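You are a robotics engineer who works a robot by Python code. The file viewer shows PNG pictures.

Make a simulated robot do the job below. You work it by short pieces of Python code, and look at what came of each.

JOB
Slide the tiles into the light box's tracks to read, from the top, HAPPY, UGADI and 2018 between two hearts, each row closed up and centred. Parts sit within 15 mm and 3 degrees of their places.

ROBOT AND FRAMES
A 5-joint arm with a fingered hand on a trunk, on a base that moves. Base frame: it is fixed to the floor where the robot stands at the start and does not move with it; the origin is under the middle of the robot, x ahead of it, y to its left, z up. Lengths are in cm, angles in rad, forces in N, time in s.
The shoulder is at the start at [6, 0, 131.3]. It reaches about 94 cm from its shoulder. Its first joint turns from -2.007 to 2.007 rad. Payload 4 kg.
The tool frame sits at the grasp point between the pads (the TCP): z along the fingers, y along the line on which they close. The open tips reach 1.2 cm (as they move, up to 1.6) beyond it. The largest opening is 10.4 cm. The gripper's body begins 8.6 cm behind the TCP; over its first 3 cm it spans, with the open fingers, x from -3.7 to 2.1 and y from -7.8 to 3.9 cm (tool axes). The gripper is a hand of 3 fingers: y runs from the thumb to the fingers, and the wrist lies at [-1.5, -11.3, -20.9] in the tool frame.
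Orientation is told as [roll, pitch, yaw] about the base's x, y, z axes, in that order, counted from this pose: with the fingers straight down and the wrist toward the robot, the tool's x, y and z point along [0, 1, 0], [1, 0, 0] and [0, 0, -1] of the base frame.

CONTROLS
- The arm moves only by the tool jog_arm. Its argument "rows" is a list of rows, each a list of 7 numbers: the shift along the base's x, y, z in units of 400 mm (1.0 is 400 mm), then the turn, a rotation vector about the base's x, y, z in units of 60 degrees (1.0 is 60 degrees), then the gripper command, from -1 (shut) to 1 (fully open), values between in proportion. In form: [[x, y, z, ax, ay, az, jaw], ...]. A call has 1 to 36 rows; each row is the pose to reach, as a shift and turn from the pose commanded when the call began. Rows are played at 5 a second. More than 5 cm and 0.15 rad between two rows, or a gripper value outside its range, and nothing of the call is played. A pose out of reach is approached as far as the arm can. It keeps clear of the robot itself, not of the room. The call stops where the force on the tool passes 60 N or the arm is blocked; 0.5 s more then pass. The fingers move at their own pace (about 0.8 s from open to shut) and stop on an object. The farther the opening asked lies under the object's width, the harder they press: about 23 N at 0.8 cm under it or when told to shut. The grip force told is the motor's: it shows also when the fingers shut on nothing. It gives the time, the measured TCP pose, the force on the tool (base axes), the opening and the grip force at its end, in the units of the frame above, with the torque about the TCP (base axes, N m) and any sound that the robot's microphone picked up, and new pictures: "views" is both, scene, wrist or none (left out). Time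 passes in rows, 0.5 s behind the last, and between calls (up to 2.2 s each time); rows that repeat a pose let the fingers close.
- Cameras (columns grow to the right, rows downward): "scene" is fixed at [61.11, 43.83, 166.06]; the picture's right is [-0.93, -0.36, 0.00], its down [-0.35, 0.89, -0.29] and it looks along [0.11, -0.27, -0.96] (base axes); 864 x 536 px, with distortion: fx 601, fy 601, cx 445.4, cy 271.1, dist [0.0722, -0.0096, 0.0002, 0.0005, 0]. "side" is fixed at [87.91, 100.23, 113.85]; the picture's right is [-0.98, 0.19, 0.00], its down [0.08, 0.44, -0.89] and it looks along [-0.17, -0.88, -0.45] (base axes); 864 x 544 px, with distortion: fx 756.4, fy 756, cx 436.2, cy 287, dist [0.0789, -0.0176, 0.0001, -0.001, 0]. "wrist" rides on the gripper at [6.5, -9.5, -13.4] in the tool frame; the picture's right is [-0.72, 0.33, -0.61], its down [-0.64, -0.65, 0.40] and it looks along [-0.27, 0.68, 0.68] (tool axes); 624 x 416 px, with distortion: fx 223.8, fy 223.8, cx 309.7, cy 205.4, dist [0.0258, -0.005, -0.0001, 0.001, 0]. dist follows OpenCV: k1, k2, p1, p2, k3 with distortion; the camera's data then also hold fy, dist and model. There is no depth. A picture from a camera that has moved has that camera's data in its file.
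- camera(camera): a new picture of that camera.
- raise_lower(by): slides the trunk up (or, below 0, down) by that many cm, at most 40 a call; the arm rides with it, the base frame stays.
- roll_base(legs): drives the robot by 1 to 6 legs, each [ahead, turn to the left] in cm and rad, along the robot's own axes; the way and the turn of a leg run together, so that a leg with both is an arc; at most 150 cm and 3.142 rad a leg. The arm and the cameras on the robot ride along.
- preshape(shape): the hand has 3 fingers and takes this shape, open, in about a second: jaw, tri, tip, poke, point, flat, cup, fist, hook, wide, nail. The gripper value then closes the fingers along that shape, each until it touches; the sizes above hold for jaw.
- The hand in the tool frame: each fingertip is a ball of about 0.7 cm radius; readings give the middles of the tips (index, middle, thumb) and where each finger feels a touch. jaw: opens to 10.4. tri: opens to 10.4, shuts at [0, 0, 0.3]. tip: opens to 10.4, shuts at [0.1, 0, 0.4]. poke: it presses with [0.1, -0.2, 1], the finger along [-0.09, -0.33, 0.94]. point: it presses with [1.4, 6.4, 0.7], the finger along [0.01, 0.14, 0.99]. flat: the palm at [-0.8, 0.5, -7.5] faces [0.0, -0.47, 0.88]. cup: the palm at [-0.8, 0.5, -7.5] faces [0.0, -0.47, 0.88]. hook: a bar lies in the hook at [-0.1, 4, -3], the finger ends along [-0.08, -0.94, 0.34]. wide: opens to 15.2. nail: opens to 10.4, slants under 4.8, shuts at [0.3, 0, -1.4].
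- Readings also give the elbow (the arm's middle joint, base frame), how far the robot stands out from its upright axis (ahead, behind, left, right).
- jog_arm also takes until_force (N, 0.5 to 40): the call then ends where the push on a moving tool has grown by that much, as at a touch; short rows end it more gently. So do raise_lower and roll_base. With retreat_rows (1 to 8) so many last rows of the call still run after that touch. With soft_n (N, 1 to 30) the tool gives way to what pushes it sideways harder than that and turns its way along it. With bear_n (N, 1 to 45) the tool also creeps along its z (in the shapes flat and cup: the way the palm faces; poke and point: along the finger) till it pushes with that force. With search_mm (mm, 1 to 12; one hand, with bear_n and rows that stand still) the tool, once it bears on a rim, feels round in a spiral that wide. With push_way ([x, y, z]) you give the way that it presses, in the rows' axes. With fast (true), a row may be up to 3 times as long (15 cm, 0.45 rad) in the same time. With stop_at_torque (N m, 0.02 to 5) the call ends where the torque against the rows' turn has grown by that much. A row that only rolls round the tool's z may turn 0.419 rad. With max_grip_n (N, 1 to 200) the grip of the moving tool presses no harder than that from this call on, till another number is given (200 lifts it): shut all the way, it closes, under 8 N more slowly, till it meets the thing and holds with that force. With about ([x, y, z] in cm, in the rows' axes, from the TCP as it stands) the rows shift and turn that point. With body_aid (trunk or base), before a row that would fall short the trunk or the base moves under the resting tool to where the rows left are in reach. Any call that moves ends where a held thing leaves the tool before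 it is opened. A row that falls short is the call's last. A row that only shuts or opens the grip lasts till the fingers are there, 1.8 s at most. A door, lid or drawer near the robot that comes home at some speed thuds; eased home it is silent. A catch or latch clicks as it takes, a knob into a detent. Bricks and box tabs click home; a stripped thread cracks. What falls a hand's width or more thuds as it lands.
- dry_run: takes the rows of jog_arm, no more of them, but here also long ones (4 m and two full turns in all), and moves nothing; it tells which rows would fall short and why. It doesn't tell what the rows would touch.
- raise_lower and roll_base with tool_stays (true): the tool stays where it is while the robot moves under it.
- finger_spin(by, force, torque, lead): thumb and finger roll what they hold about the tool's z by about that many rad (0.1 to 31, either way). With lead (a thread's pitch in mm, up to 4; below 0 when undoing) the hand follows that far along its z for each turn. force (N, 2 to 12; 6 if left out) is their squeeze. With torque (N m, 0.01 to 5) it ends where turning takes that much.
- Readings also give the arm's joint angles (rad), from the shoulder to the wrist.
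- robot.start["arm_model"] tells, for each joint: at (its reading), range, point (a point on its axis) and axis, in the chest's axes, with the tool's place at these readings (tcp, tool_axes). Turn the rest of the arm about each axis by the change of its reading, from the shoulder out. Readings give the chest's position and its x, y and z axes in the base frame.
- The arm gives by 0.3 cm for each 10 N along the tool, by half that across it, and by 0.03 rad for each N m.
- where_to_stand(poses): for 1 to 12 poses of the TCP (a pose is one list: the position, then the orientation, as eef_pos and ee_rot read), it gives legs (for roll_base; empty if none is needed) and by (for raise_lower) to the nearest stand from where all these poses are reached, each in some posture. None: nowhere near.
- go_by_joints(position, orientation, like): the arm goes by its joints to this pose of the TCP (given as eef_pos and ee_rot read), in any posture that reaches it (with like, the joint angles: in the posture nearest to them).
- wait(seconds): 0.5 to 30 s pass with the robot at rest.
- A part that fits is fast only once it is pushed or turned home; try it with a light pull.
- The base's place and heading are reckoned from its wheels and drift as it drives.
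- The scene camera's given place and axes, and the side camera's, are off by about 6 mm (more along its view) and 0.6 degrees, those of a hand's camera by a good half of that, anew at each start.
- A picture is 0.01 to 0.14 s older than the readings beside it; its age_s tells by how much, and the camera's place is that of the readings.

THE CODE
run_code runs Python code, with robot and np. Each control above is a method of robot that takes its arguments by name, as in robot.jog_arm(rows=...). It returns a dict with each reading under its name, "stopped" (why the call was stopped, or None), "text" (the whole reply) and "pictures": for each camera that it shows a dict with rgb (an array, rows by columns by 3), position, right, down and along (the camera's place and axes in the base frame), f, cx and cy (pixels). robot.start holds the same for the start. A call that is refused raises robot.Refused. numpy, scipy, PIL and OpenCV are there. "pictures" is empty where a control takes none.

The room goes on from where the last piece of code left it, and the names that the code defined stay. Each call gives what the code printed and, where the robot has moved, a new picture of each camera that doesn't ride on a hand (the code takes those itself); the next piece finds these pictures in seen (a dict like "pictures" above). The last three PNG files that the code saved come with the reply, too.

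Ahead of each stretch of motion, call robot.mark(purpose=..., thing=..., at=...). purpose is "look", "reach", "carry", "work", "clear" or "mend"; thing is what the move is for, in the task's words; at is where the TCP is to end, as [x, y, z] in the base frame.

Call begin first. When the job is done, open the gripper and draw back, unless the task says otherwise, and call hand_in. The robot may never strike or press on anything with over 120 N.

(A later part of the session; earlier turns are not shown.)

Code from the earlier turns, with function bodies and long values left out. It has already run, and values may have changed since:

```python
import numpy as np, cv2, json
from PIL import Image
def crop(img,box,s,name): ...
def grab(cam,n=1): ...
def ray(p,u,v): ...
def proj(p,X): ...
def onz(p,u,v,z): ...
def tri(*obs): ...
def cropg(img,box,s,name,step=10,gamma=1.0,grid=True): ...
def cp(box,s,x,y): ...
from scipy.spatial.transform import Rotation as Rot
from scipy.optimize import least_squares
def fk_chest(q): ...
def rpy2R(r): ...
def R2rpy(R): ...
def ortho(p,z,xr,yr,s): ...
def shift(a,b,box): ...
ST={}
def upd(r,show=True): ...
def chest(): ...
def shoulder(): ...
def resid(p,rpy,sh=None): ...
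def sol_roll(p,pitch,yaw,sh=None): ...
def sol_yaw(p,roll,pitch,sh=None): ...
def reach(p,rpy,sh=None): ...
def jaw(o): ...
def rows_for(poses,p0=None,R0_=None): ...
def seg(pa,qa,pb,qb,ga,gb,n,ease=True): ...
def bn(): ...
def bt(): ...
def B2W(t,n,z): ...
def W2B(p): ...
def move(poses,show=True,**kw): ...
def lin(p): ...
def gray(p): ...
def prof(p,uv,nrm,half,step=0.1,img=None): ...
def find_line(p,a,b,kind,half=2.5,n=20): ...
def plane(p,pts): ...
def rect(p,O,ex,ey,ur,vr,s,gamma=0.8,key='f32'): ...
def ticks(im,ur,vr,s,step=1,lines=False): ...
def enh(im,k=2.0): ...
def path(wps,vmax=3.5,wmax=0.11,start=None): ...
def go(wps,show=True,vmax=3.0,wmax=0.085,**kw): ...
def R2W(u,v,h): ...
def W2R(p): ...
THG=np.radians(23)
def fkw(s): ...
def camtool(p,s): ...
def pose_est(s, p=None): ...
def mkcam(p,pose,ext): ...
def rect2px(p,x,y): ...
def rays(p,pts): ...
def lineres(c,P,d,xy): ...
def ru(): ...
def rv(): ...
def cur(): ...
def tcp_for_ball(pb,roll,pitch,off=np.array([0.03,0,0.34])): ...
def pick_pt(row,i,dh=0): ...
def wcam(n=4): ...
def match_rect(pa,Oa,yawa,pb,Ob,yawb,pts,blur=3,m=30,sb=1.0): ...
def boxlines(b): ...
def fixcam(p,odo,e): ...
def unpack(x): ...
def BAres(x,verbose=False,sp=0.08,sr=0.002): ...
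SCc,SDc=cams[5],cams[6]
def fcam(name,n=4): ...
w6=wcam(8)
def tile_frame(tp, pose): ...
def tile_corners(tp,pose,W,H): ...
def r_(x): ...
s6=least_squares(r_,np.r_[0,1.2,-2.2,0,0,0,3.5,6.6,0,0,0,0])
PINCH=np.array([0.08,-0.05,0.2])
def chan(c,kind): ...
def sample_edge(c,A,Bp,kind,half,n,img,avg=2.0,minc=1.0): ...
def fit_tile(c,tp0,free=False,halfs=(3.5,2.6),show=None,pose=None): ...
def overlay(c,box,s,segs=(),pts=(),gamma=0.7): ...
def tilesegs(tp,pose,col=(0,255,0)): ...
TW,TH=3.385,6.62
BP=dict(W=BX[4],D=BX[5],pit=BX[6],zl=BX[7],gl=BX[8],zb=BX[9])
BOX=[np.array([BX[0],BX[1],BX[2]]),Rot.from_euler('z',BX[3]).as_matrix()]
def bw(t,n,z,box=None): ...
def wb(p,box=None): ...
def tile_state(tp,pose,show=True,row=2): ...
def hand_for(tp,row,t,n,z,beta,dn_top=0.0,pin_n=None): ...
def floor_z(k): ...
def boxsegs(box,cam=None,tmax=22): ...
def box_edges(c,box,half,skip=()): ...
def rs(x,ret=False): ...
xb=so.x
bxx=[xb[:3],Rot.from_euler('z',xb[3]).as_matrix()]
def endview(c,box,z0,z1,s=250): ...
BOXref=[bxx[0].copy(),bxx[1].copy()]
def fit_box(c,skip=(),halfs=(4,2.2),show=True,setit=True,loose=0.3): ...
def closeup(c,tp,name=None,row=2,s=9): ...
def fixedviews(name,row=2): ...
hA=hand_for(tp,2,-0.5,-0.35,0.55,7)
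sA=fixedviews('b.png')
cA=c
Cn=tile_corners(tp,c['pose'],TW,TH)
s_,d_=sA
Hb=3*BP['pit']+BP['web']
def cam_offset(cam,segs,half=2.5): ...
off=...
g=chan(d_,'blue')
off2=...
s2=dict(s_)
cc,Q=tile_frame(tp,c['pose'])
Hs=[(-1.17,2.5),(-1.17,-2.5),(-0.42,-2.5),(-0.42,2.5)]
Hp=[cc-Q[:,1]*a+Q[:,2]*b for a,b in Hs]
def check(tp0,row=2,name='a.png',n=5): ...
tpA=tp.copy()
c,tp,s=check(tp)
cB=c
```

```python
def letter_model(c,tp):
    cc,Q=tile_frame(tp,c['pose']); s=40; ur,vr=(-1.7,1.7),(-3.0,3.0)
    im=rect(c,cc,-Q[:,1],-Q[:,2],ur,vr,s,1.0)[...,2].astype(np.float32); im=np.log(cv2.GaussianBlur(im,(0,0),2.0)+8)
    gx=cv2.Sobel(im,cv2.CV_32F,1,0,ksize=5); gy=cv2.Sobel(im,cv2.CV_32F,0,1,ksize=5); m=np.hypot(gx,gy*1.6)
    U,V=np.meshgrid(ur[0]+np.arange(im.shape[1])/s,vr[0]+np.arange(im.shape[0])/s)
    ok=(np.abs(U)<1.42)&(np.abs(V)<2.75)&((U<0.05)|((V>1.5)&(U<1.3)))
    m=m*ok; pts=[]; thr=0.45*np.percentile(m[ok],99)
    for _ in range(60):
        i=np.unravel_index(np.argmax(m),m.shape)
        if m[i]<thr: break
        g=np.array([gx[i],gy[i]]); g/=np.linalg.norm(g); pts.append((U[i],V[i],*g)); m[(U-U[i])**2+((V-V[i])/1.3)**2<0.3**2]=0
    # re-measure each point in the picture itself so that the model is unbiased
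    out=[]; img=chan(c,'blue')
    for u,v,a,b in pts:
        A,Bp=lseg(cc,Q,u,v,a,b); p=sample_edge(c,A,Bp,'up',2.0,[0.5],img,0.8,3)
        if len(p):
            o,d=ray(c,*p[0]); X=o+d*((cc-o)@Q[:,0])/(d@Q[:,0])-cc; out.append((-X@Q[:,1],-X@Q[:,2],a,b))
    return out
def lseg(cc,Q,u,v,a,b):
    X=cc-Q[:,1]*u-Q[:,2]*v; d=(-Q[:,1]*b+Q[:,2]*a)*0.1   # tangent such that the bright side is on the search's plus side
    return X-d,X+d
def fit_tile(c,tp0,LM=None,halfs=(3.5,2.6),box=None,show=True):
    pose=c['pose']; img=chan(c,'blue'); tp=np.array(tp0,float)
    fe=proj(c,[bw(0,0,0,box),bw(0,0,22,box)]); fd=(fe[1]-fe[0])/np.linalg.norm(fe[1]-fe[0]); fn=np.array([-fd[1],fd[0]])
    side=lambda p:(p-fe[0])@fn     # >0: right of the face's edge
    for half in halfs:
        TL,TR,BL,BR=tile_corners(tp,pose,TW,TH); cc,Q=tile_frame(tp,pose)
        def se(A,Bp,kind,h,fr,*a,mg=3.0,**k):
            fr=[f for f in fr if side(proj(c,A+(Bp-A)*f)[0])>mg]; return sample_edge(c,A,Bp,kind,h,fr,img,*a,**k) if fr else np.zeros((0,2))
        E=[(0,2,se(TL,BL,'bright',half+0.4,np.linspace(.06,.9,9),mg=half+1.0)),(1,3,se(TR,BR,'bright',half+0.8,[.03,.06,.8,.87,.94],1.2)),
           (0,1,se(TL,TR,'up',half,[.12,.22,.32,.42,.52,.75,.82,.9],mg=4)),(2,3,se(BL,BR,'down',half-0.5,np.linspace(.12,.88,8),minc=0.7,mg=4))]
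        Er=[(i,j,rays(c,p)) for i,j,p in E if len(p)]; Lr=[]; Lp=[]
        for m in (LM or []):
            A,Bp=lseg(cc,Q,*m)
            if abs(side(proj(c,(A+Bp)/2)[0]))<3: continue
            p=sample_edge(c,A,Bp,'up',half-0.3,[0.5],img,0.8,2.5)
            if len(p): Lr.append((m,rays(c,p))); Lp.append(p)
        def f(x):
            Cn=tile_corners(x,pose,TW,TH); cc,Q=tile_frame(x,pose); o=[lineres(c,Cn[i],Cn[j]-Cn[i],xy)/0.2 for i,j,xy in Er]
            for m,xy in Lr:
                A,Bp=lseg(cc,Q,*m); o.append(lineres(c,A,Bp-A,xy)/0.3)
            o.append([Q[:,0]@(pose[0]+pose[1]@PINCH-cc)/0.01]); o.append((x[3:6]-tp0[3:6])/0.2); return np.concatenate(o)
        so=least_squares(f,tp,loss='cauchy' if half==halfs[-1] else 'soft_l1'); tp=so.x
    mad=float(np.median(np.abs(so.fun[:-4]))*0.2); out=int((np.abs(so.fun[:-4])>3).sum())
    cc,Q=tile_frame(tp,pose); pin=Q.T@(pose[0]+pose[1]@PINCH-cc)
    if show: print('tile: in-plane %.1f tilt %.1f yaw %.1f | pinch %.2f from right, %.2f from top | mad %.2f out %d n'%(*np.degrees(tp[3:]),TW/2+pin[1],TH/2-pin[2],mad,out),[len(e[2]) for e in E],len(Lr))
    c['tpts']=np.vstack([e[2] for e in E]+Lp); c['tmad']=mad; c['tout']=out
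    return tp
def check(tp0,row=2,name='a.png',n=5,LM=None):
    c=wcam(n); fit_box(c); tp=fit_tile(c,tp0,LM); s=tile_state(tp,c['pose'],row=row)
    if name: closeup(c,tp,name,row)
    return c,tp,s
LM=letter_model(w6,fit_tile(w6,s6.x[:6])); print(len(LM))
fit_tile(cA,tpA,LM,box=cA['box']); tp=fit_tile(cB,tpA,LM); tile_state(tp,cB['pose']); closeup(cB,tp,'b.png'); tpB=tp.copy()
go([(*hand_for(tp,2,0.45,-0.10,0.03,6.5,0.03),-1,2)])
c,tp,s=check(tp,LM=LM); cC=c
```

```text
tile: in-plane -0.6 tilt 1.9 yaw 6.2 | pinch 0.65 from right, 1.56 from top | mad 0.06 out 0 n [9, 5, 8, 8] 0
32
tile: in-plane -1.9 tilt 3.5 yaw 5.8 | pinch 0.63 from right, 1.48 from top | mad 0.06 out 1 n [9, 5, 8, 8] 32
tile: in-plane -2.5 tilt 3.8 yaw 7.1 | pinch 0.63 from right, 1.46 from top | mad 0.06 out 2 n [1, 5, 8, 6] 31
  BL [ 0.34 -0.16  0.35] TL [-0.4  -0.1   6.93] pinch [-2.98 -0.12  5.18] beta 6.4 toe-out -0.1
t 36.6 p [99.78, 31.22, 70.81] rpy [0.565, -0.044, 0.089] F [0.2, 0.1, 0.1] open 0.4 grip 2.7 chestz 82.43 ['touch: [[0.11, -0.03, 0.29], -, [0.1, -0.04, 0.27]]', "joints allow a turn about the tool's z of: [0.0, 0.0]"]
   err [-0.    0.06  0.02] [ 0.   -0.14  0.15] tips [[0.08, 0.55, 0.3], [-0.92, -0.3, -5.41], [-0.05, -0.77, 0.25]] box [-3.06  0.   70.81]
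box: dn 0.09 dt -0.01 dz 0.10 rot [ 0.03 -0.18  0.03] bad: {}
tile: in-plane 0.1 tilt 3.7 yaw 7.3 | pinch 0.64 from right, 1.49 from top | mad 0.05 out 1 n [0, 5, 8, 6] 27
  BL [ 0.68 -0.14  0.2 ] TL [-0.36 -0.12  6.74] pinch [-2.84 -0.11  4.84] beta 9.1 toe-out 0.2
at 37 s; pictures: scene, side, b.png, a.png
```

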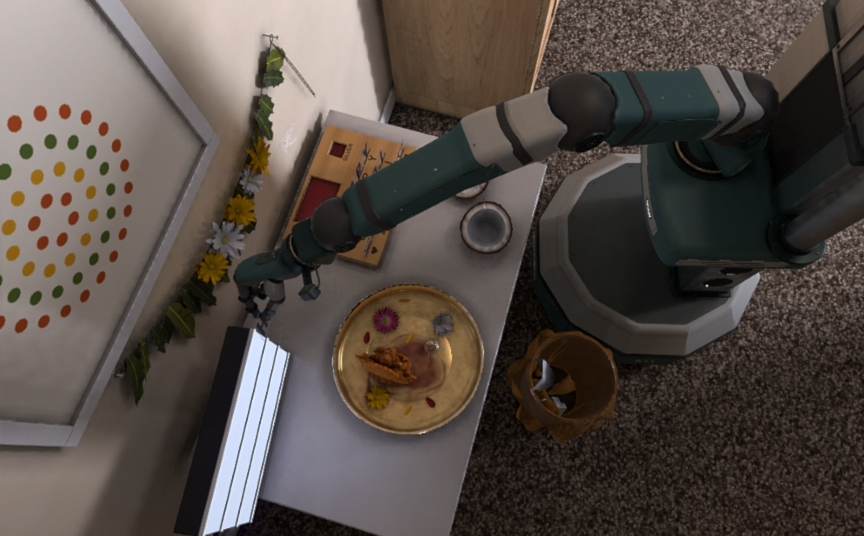

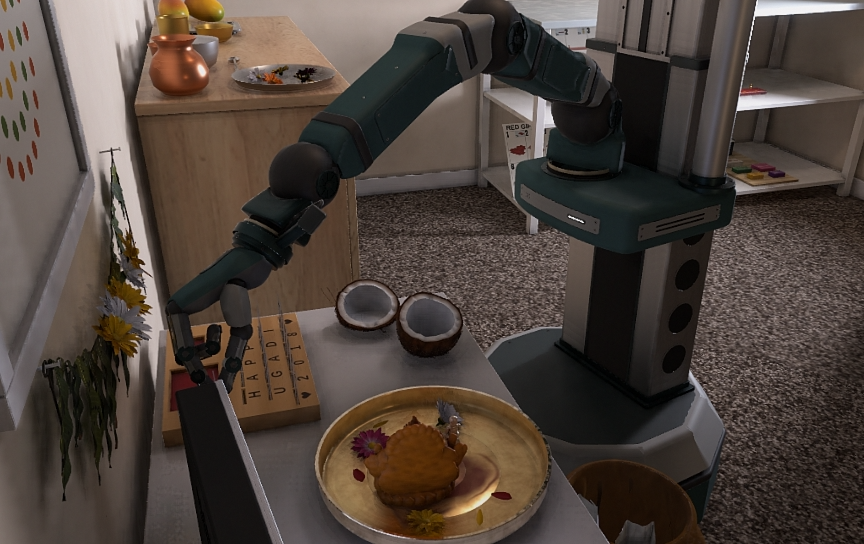

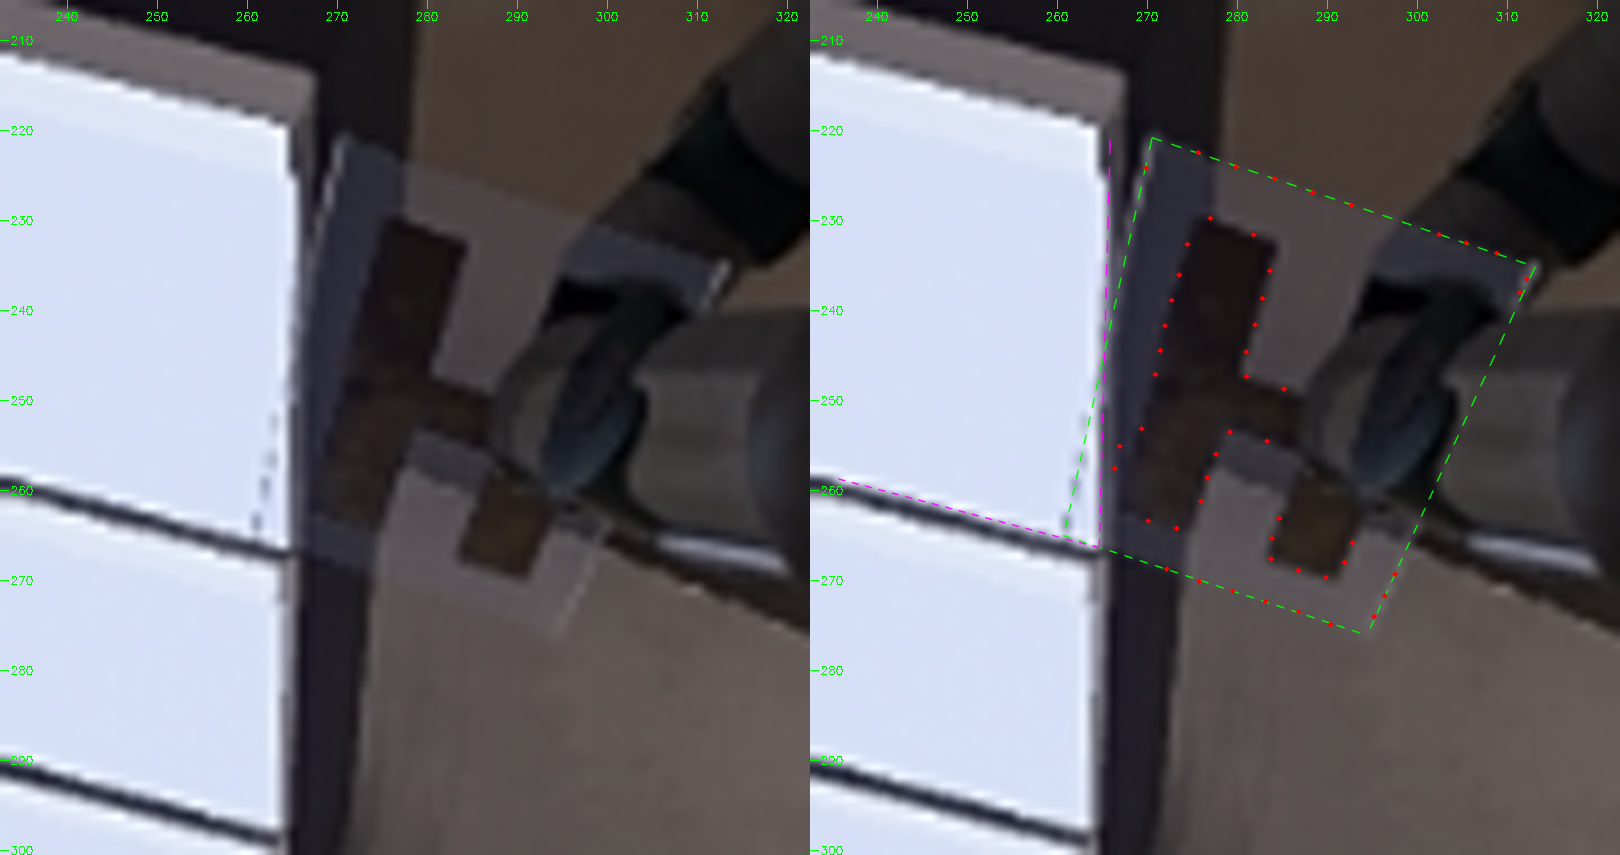

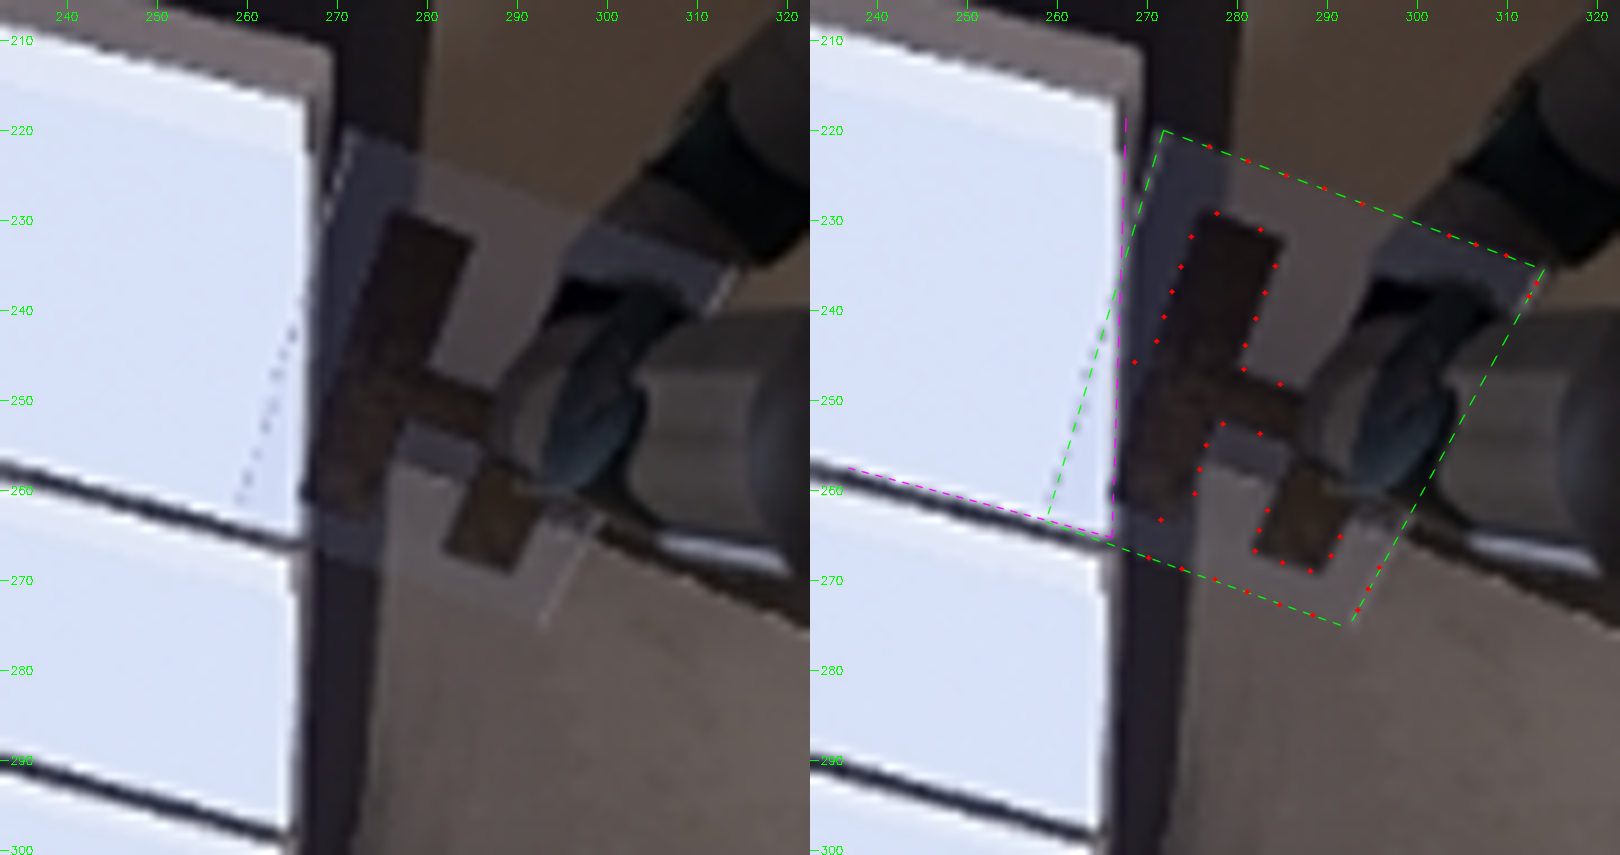

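```python
dC=fcam('side',4); sCc=fcam('scene',4)
print('box shift side',shift(sA[1],dC,(170,395,290,540)),'scene',shift(sA[0],sCc,(215,345,295,420)))
def mouth(s):
    f=lambda A,Bp: A+(Bp-A)*(A[0]/(A[0]-Bp[0]))
    return f(s['BL'],s['BR']),f(s['TL'],s['TR'])
def hand2(tp,row,t,n0,z0,beta,dn_top=0.0,pin_n=None):
    def f(x):
        q=sol_yaw(x[:3],x[3],x[4]); s=tile_state(tp,(x[:3],rpy2R(q)),False,row); b,tt=mouth(s)
        return [s['BL'][0]-t,(b[1]-n0) if pin_n is None else (s['pin'][1]-pin_n),b[2]-z0,(s['beta']-beta)*0.1,tt[1]-b[1]-dn_top]
    x=least_squares(f,np.r_[bw(t-3,0,floor_z(row)+5),THG+np.radians(beta),0]).x
    return x[:3],x[3],x[4]
print(mouth(s))
h1=hand2(tp,2,0.75,-0.11,0.08,6.5,0.02); h2=hand2(tp,2,0.95,-0.11,0.08,4.5,0.02)
for h in (h1,h2): print(np.degrees(sol_yaw(*h))); tile_state(tp,(h[0],rpy2R(sol_yaw(*h))))
go([(*h1,-1,1),(*h2,-1,2)])
c,tp,s=check(tp,LM=LM); cD=c; print(mouth(s))
```

```text
box shift side (array([-0.01,  0.  ], dtype=float32), 1.0) scene (array([-0., -0.], dtype=float32), 1.0)
(array([ 0.  , -0.13,  0.1 ]), array([ 0.  , -0.12,  6.8 ]))
[29.87 -2.82  7.35]
  BL [ 0.75 -0.14  0.17] TL [ 0.   -0.09  6.74] pinch [-2.56  0.01  4.95] beta 6.5 toe-out 2.4
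[27.89 -3.09  9.36]
  BL [ 0.95 -0.18  0.16] TL [ 0.43 -0.12  6.75] pinch [-2.18  0.07  5.05] beta 4.5 toe-out 4.3
t 37.3 p [99.87, 31.95, 70.97] rpy [0.492, -0.049, 0.158] F [-1.4, -0.3, -0.9] open 0.4 grip 3.1 chestz 82.43 ['touch: [[0.09, -0.06, 0.34], -, [0.17, -0.12, 0.22]]', "joints allow a turn about the tool's z of: [0.0, 0.0]"]
   err [ 0.08  0.01 -0.08] [ 0.3   0.28 -0.31] tips [[0.08, 0.55, 0.3], [-0.92, -0.3, -5.41], [-0.05, -0.77, 0.25]] box [-2.36  0.25 70.97]
box: dn 0.08 dt 0.03 dz 0.05 rot [ 0.01 -0.02 -0.01] bad: {'face2': 0.94}
tile: in-plane 0.7 tilt 3.3 yaw 8.7 | pinch 0.66 from right, 1.53 from top | mad 0.04 out 0 n [0, 5, 7, 5] 22
  BL [ 0.93 -0.19  0.2 ] TL [ 0.31 -0.16  6.79] pinch [-2.24  0.08  5.01] beta 5.4 toe-out 5.3
(array([ 0.  , -0.1 ,  0.11]), array([ 0.  , -0.13,  6.76]))
at 37 s; pictures: scene, side, a.png
```

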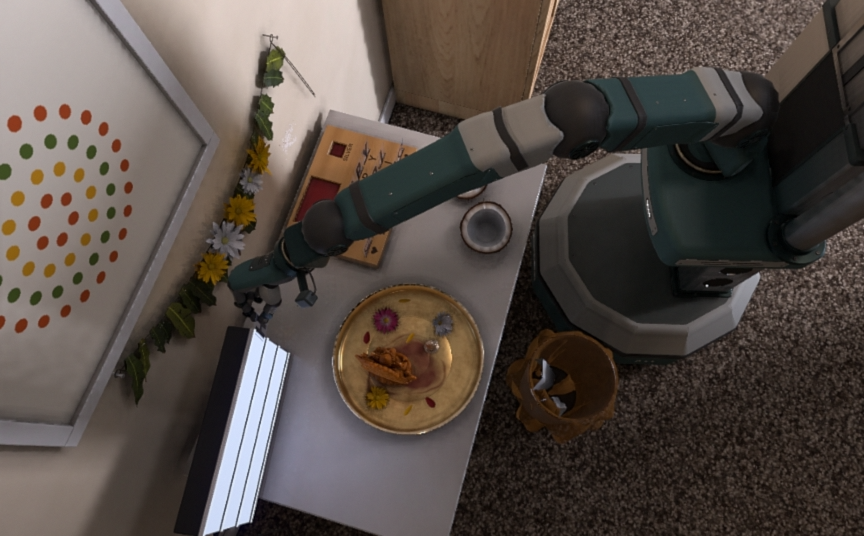

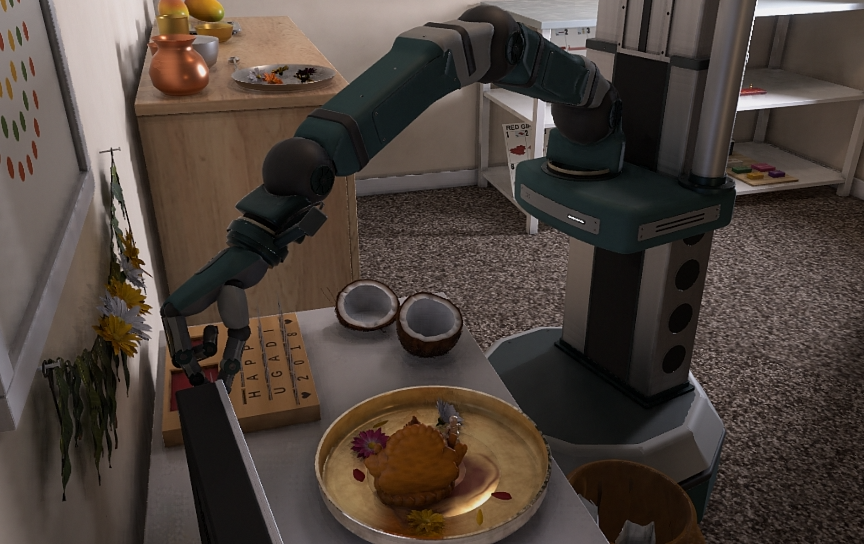

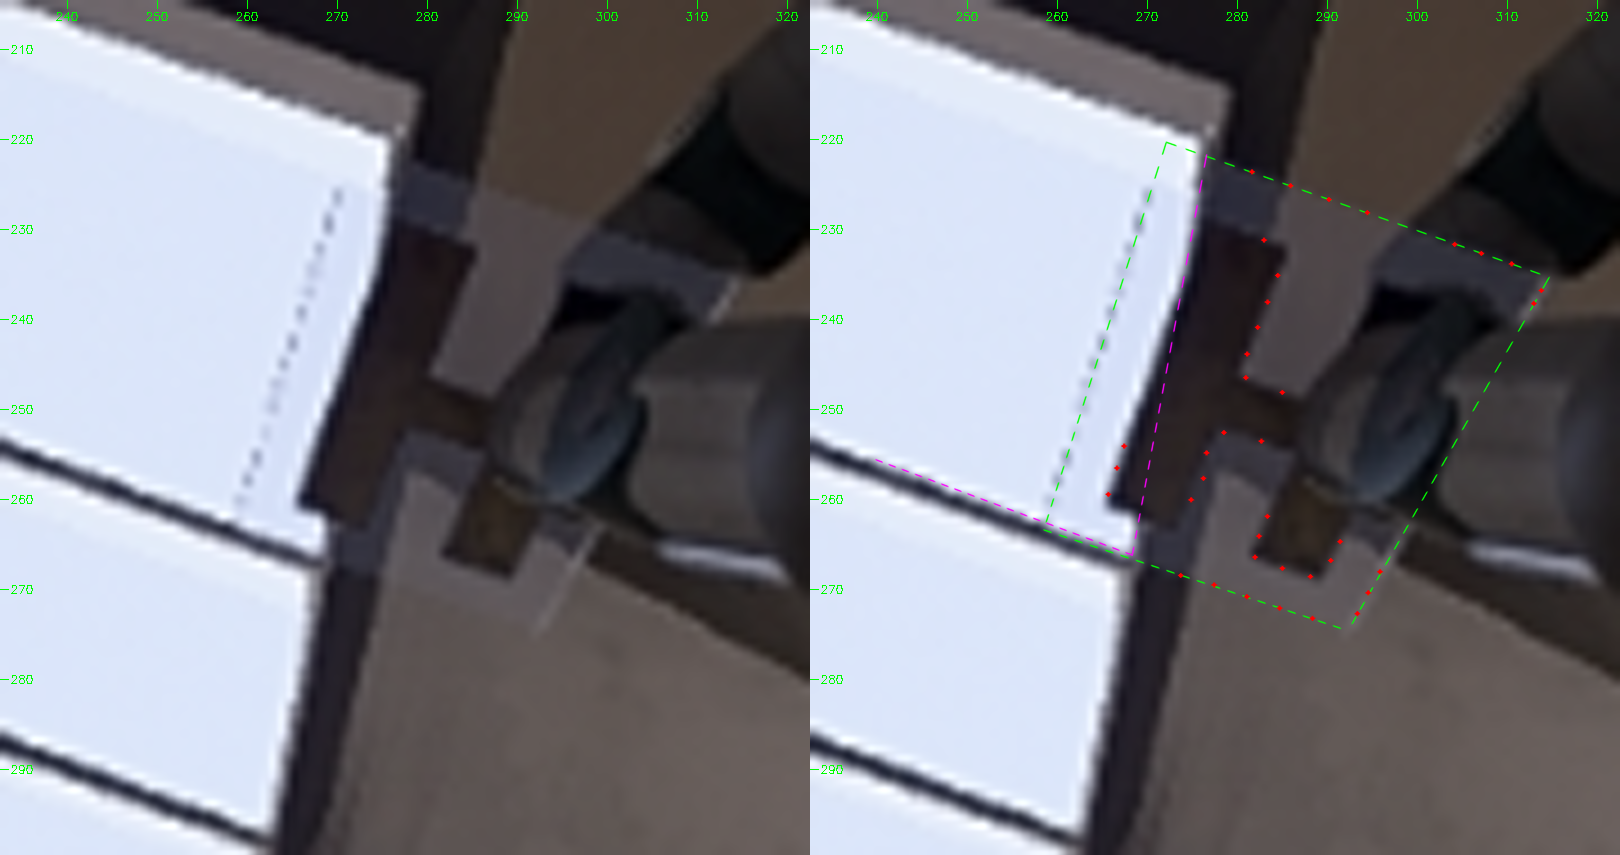

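```python
def hand_pin(row,t,n,z,roll,pitch,off=PINCH):
    return tcp_for_ball(bw(t,n,floor_z(row)+z),roll,pitch,off),roll,pitch
go([(*hand_pin(2,-1.55,-0.08,5.12,np.radians(27.3),np.radians(-2.9)),-1,1),(*hand_pin(2,-0.85,-0.16,5.2,np.radians(26.5),np.radians(-2.9)),-1,2)])
c,tp,s=check(tp,LM=LM); cE=c; print(mouth(s))
for nm,a,b_ in [('yellow centre',(292,126),(212,267)),('white centre',(337.5,157.5),(226,240))]:
    X,e=tri((w6,*a),(SCc,*b_)); print(nm,wb(X),e)
X,e=tri((w6,292,126),(SDc,117,336)); print(wb(X),e)
print('petal',wb(tri((SDc,137,355),(w6,287,156))[0]),wb(tri((SDc,140,338),(SCc,228,268))[0]))
cropg(c['rgb'],(0,0,624,416),2,'b.png',step=40,gamma=0.7)
```

```text
t 38.4 p [99.29, 33.23, 71.15] rpy [0.457, -0.054, 0.204] F [-0.2, 0.2, -0.4] open 0.41 grip 3.5 chestz 82.43 ['touch: [[0.17, -0.03, 0.24], -, [0.0, -0.07, 0.3]]', "joints allow a turn about the tool's z of: [0.0, 0.0]"]
   err [ 0.   -0.01 -0.01] [-0.32 -0.19  0.28] tips [[0.08, 0.55, 0.3], [-0.92, -0.3, -5.41], [-0.05, -0.77, 0.25]] box [-0.99 -0.04 71.15]
box: dn 0.00 dt 0.05 dz 0.05 rot [-0.07  0.05 -0.01] bad: {}
tile: in-plane -0.2 tilt 3.1 yaw 3.4 | pinch 0.65 from right, 1.53 from top | mad 0.03 out 0 n [0, 5, 3, 2] 28
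  BL [ 2.1  -0.24  0.23] TL [ 1.77 -0.25  6.84] pinch [-0.88 -0.13  5.17] beta 2.9 toe-out 2.6
(array([ 0.  , -0.14,  0.12]), array([ 0.  , -0.17,  6.75]))
yellow centre [-8.64  7.48 24.47] [0.14, 0.14]
white centre [-13.47   6.65  23.82] [0.03, 0.03]
[-8.74  7.74 24.42] [0.01, 0.01]
petal [-9.06  6.47 21.85] [-9.04  5.58 23.41]
at 38 s; pictures: scene, side, a.png, b.png
```

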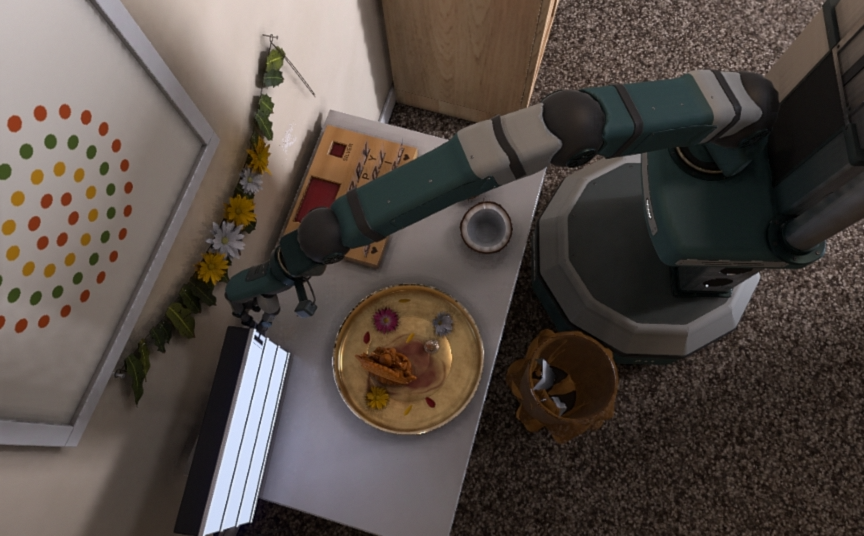

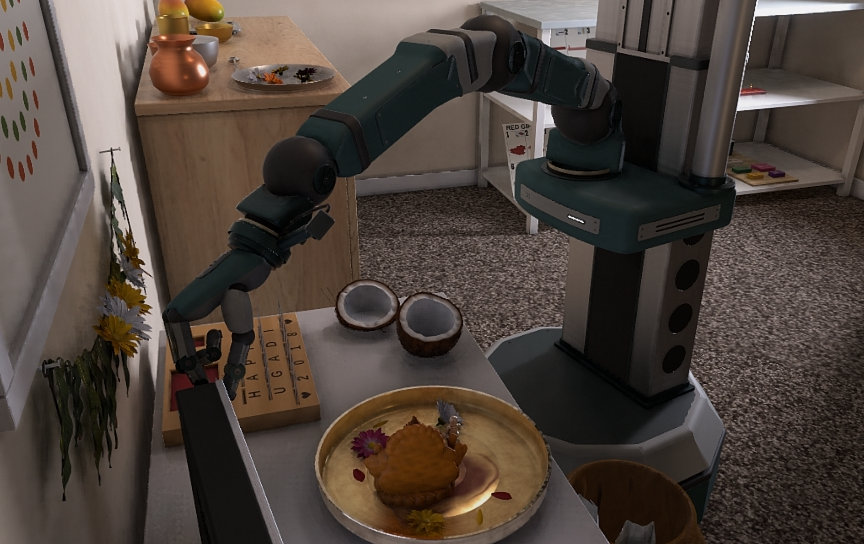

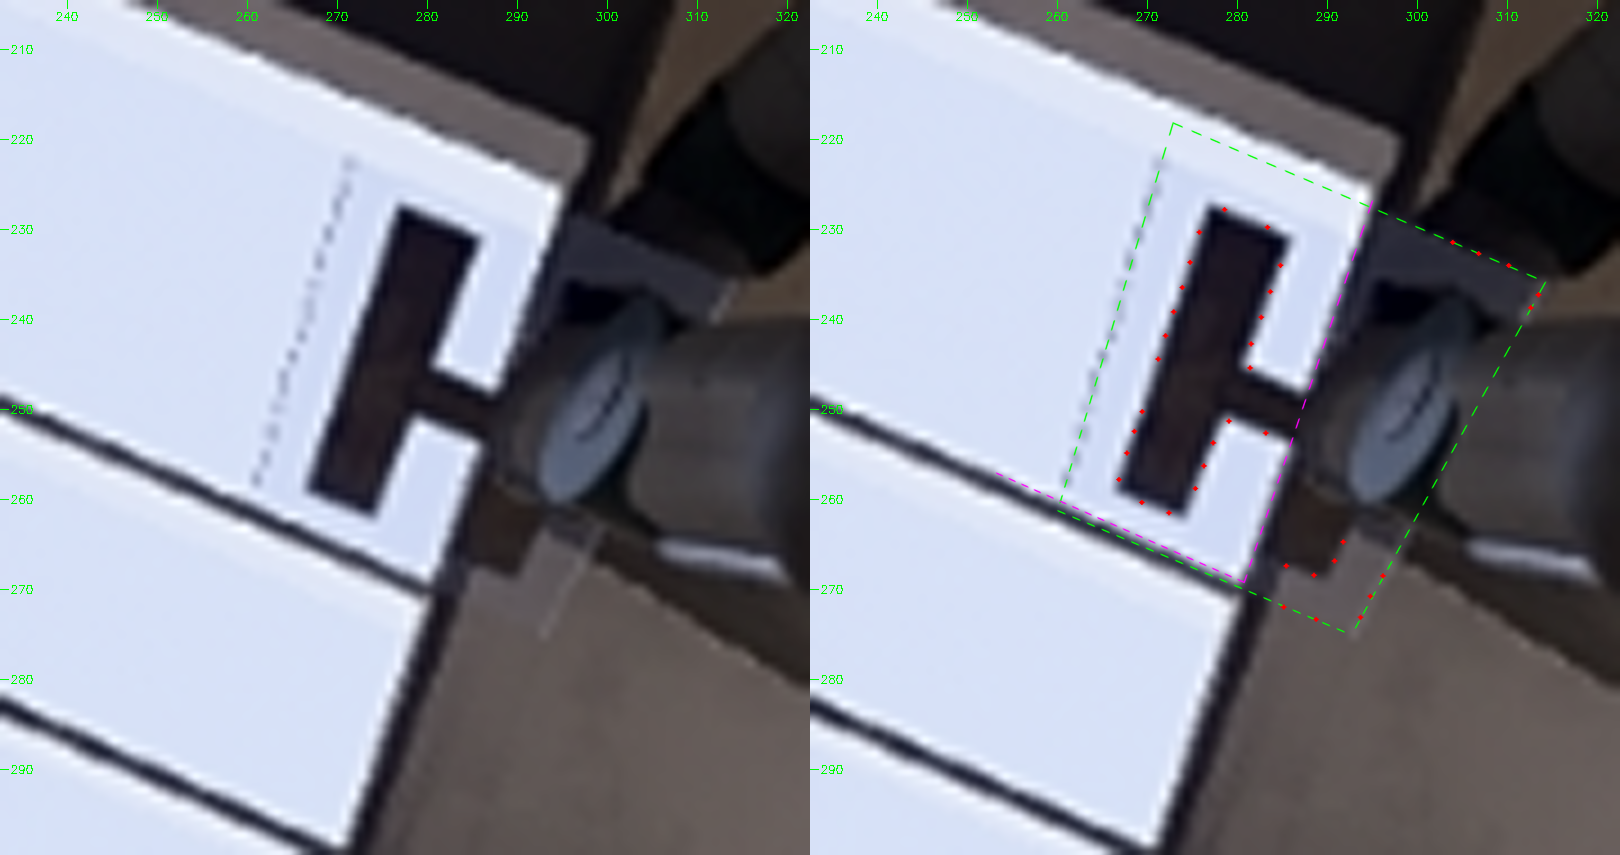

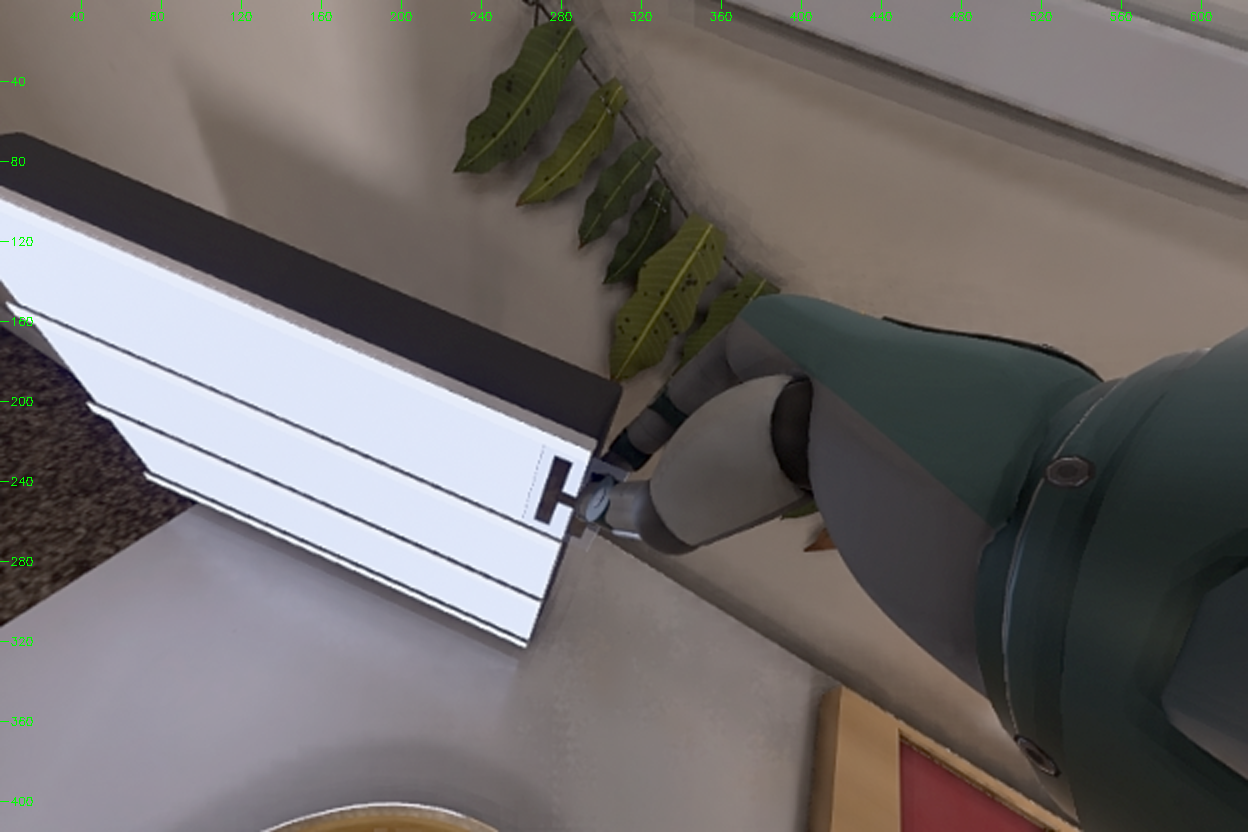

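```python
def thumb_off(o): return np.array([0.0,-(o/2+0.86),0.26])
def hand_thumb(row,t,n,z,roll,pitch,o):
    return tcp_for_ball(bw(t,n,floor_z(row)+z),np.radians(roll),np.radians(pitch),thumb_off(o)),np.radians(roll),np.radians(pitch),jaw(o)
def tips_box(row=2):
    p,R=cur(); return np.array([wb(p+R@np.array(f))-[0,0,floor_z(row)] for f in ST['fingertips']])
for a in [(-2.4,-0.5,2.9,45,-3,3.7),(0.55,-0.75,2.9,45,-3,3.7)]:
    h=hand_thumb(2,*a); q=sol_yaw(*h[:3]); R=rpy2R(q); print(np.degrees(q),round(reach(h[0],q),1),'index',wb(h[0]+R@[0.05,2.6,0.4]),'PIP',wb(h[0]+R@[0.6,4.85,-3.2]),'MCP',wb(h[0]+R@[0.8,3.9,-8.1]))
hE=(cur()[0],ST['ee_rot'][0],ST['ee_rot'][1])
go([(*hE,jaw(1.4),1),(*hand_thumb(2,-1.9,-1.7,4.2,34,-3,2.6),2),(*hand_thumb(2,-2.5,-1.1,3.2,42,-3,3.7),2),(*hand_thumb(2,-2.4,-0.5,2.9,45,-3,3.7),1)])
c=wcam(); fit_box(c); print(tips_box())
cropg(c['rgb'],(200,180,380,330),7,'a.png',gamma=0.7)
d_=fcam('side'); s_=fcam('scene')
Image.fromarray(np.hstack([cropg(d_['rgb'],(100,280,260,420),5,None,step=20,gamma=0.6),cropg(s_['rgb'],(180,220,320,360),5,None,step=20,gamma=0.6)])).save('b.png')
```

```text
[45.   -3.   -3.59] 63.5 index [-3.76  4.63 18.  ] PIP [-6.42  6.04 21.04] MCP [-9.29  4.01 24.59]
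[45.   -3.   -1.66] 64.7 index [-0.63  4.42 18.  ] PIP [-3.24  5.92 21.04] MCP [-6.19  3.99 24.59]
t 40.0 p [101.7, 31.35, 69.01] rpy [0.782, -0.049, -0.061] F [0.3, 0.7, 0.0] open 3.72 grip 0.1 chestz 82.43 ["joints allow a turn about the tool's z of: [0.0, 0.0]"]
   err [-0.12 -0.11 -0.03] [-0.19  0.19  0.09] tips [[0.02, 2.49, 0.37], [-0.84, -0.38, -4.81], [0.08, -2.6, 0.36]] box [-3.35  1.9  69.01]
box: dn -0.02 dt -0.02 dz 0.01 rot [-0.04 -0.09  0.07] bad: {'top': -0.38}
[[-3.7   4.37  3.09]
 [-6.95  0.29  6.02]
 [-2.25 -0.51  2.9 ]]
at 40 s; pictures: scene, side, a.png, b.png
```

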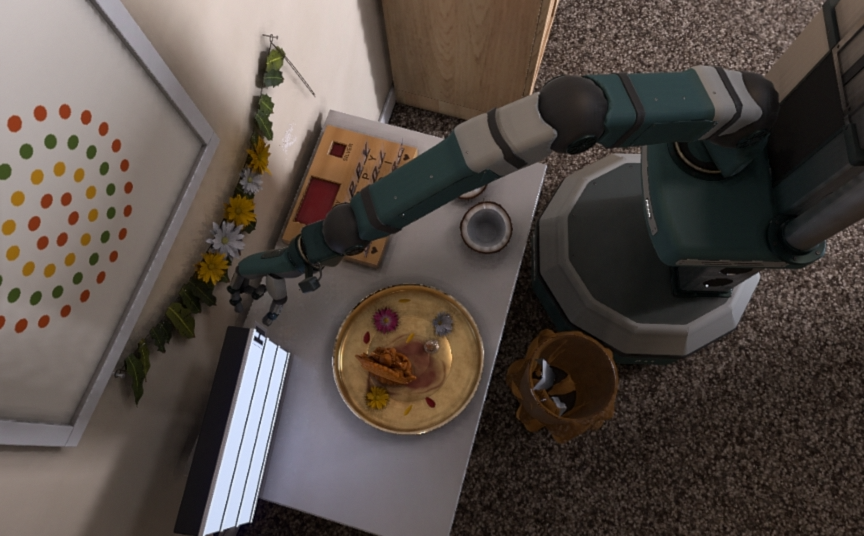

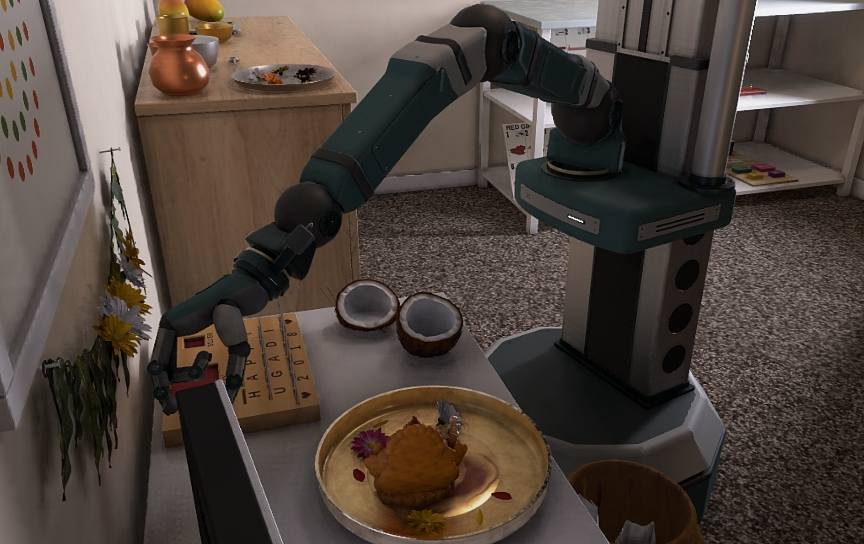

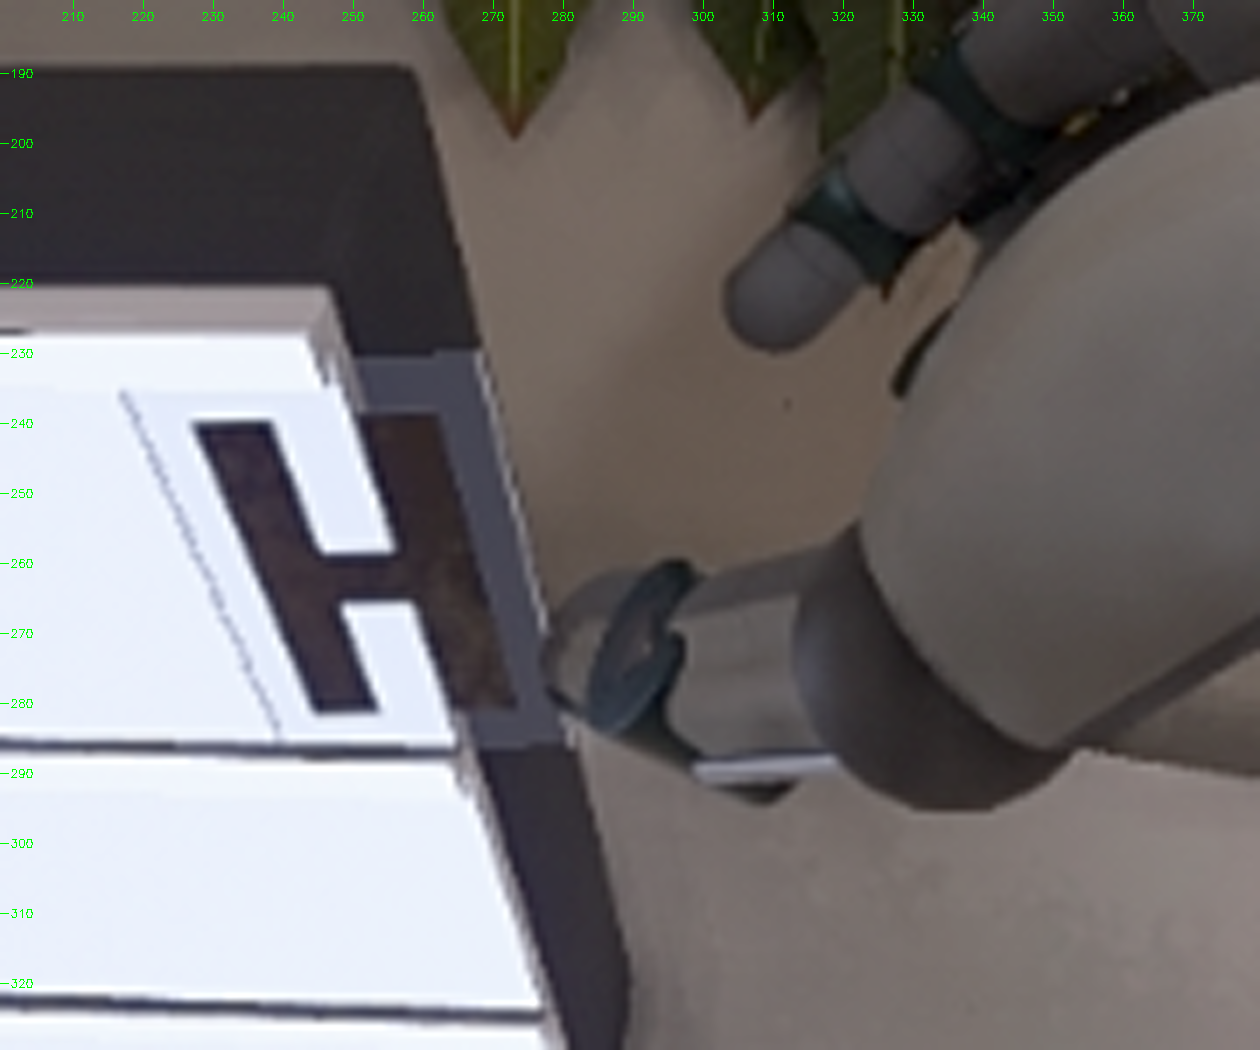

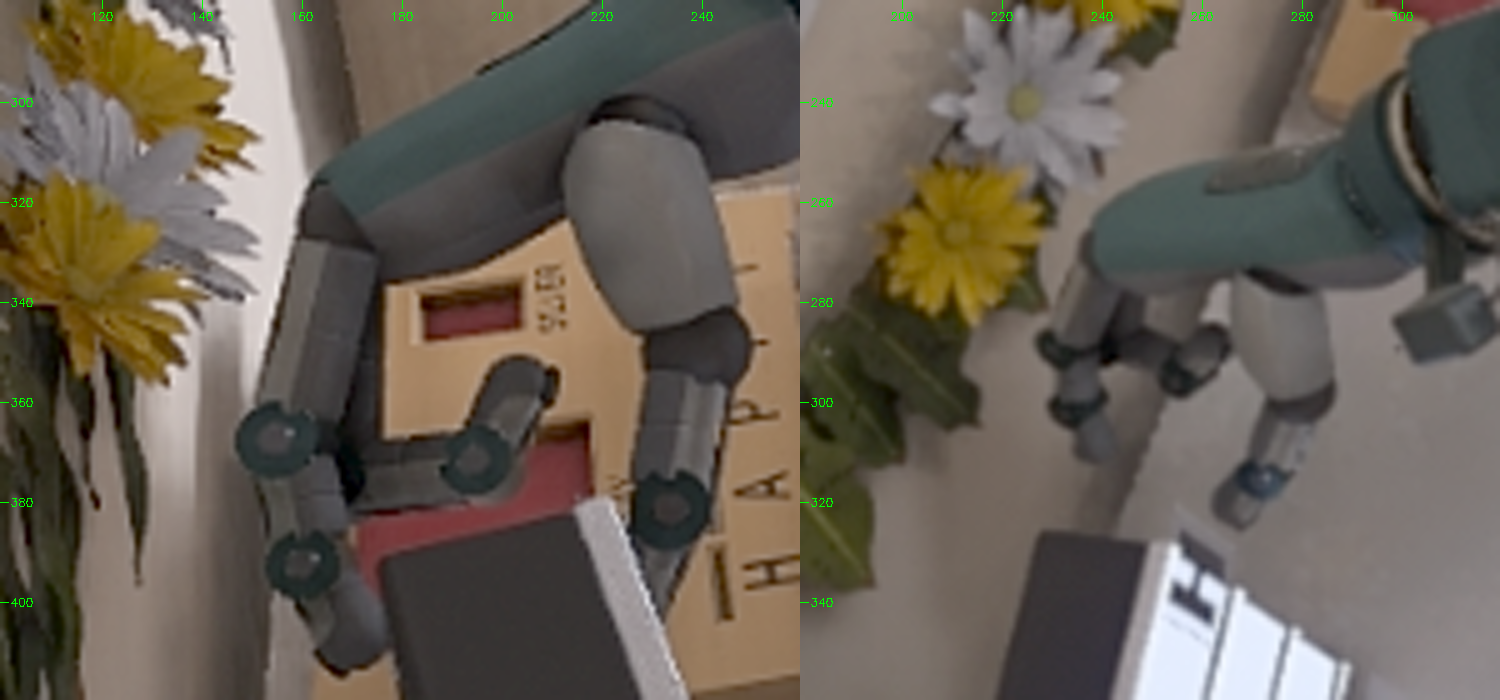

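```python
def thumb_off(o): return np.array([0.03,-(o/2+0.82),0.3])
def push_wps(row,tend=0.5,nn=-0.74,z=2.9,roll=45,pitch=-3,o=3.7):
    return [(*hand_thumb(row,-0.95,-0.5,z,roll,pitch,o),2),(*hand_thumb(row,-0.35,nn+0.07,z,roll,pitch,o),1),(*hand_thumb(row,0.1,nn,z,roll,pitch,o),1),(*hand_thumb(row,tend,nn,z,roll,pitch,o),1)]
go(push_wps(2),until_force=5)
c=wcam(); fit_box(c); print(tips_box())
def faceview(c,name=None,tr=(-3,12),zr=(13.5,23),s=60,n=-0.16):
    ur,vr=(-tr[1],-tr[0]),(-zr[1],-zr[0])
    im=ticks(rect(c,bw(0,n,0),-BOX[1][:,1],-BOX[1][:,2],ur,vr,s,0.9),ur,vr,s,1)
    if name: Image.fromarray(im).save(name)
    return im
faceview(c,'a.png'); d2=fcam('side'); print(shift(sA[1],d2,(190,440,290,540)))
```

```text
t 41.7 p [100.89, 34.11, 69.03] rpy [0.787, -0.05, -0.032] F [-0.8, -1.2, 0.1] open 3.77 grip 0.1 chestz 82.43 ["joints allow a turn about the tool's z of: [0.0, 0.0]"]
   err [-0.01 -0.08  0.03] [ 0.09  0.14 -0.09] tips [[0.02, 2.49, 0.37], [-0.84, -0.38, -4.81], [0.03, -2.78, 0.25]] box [-0.48  1.72 69.03]
box: dn -0.03 dt -0.06 dz 0.06 rot [-0.05 -0.04 -0.01] bad: {'top': -0.43}
[[-0.72  4.25  3.06]
 [-4.11  0.26  5.96]
 [ 0.52 -0.87  2.89]]
(array([0.06, 0.19], dtype=float32), 0.998)
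at 42 s; pictures: scene, side, a.png
```

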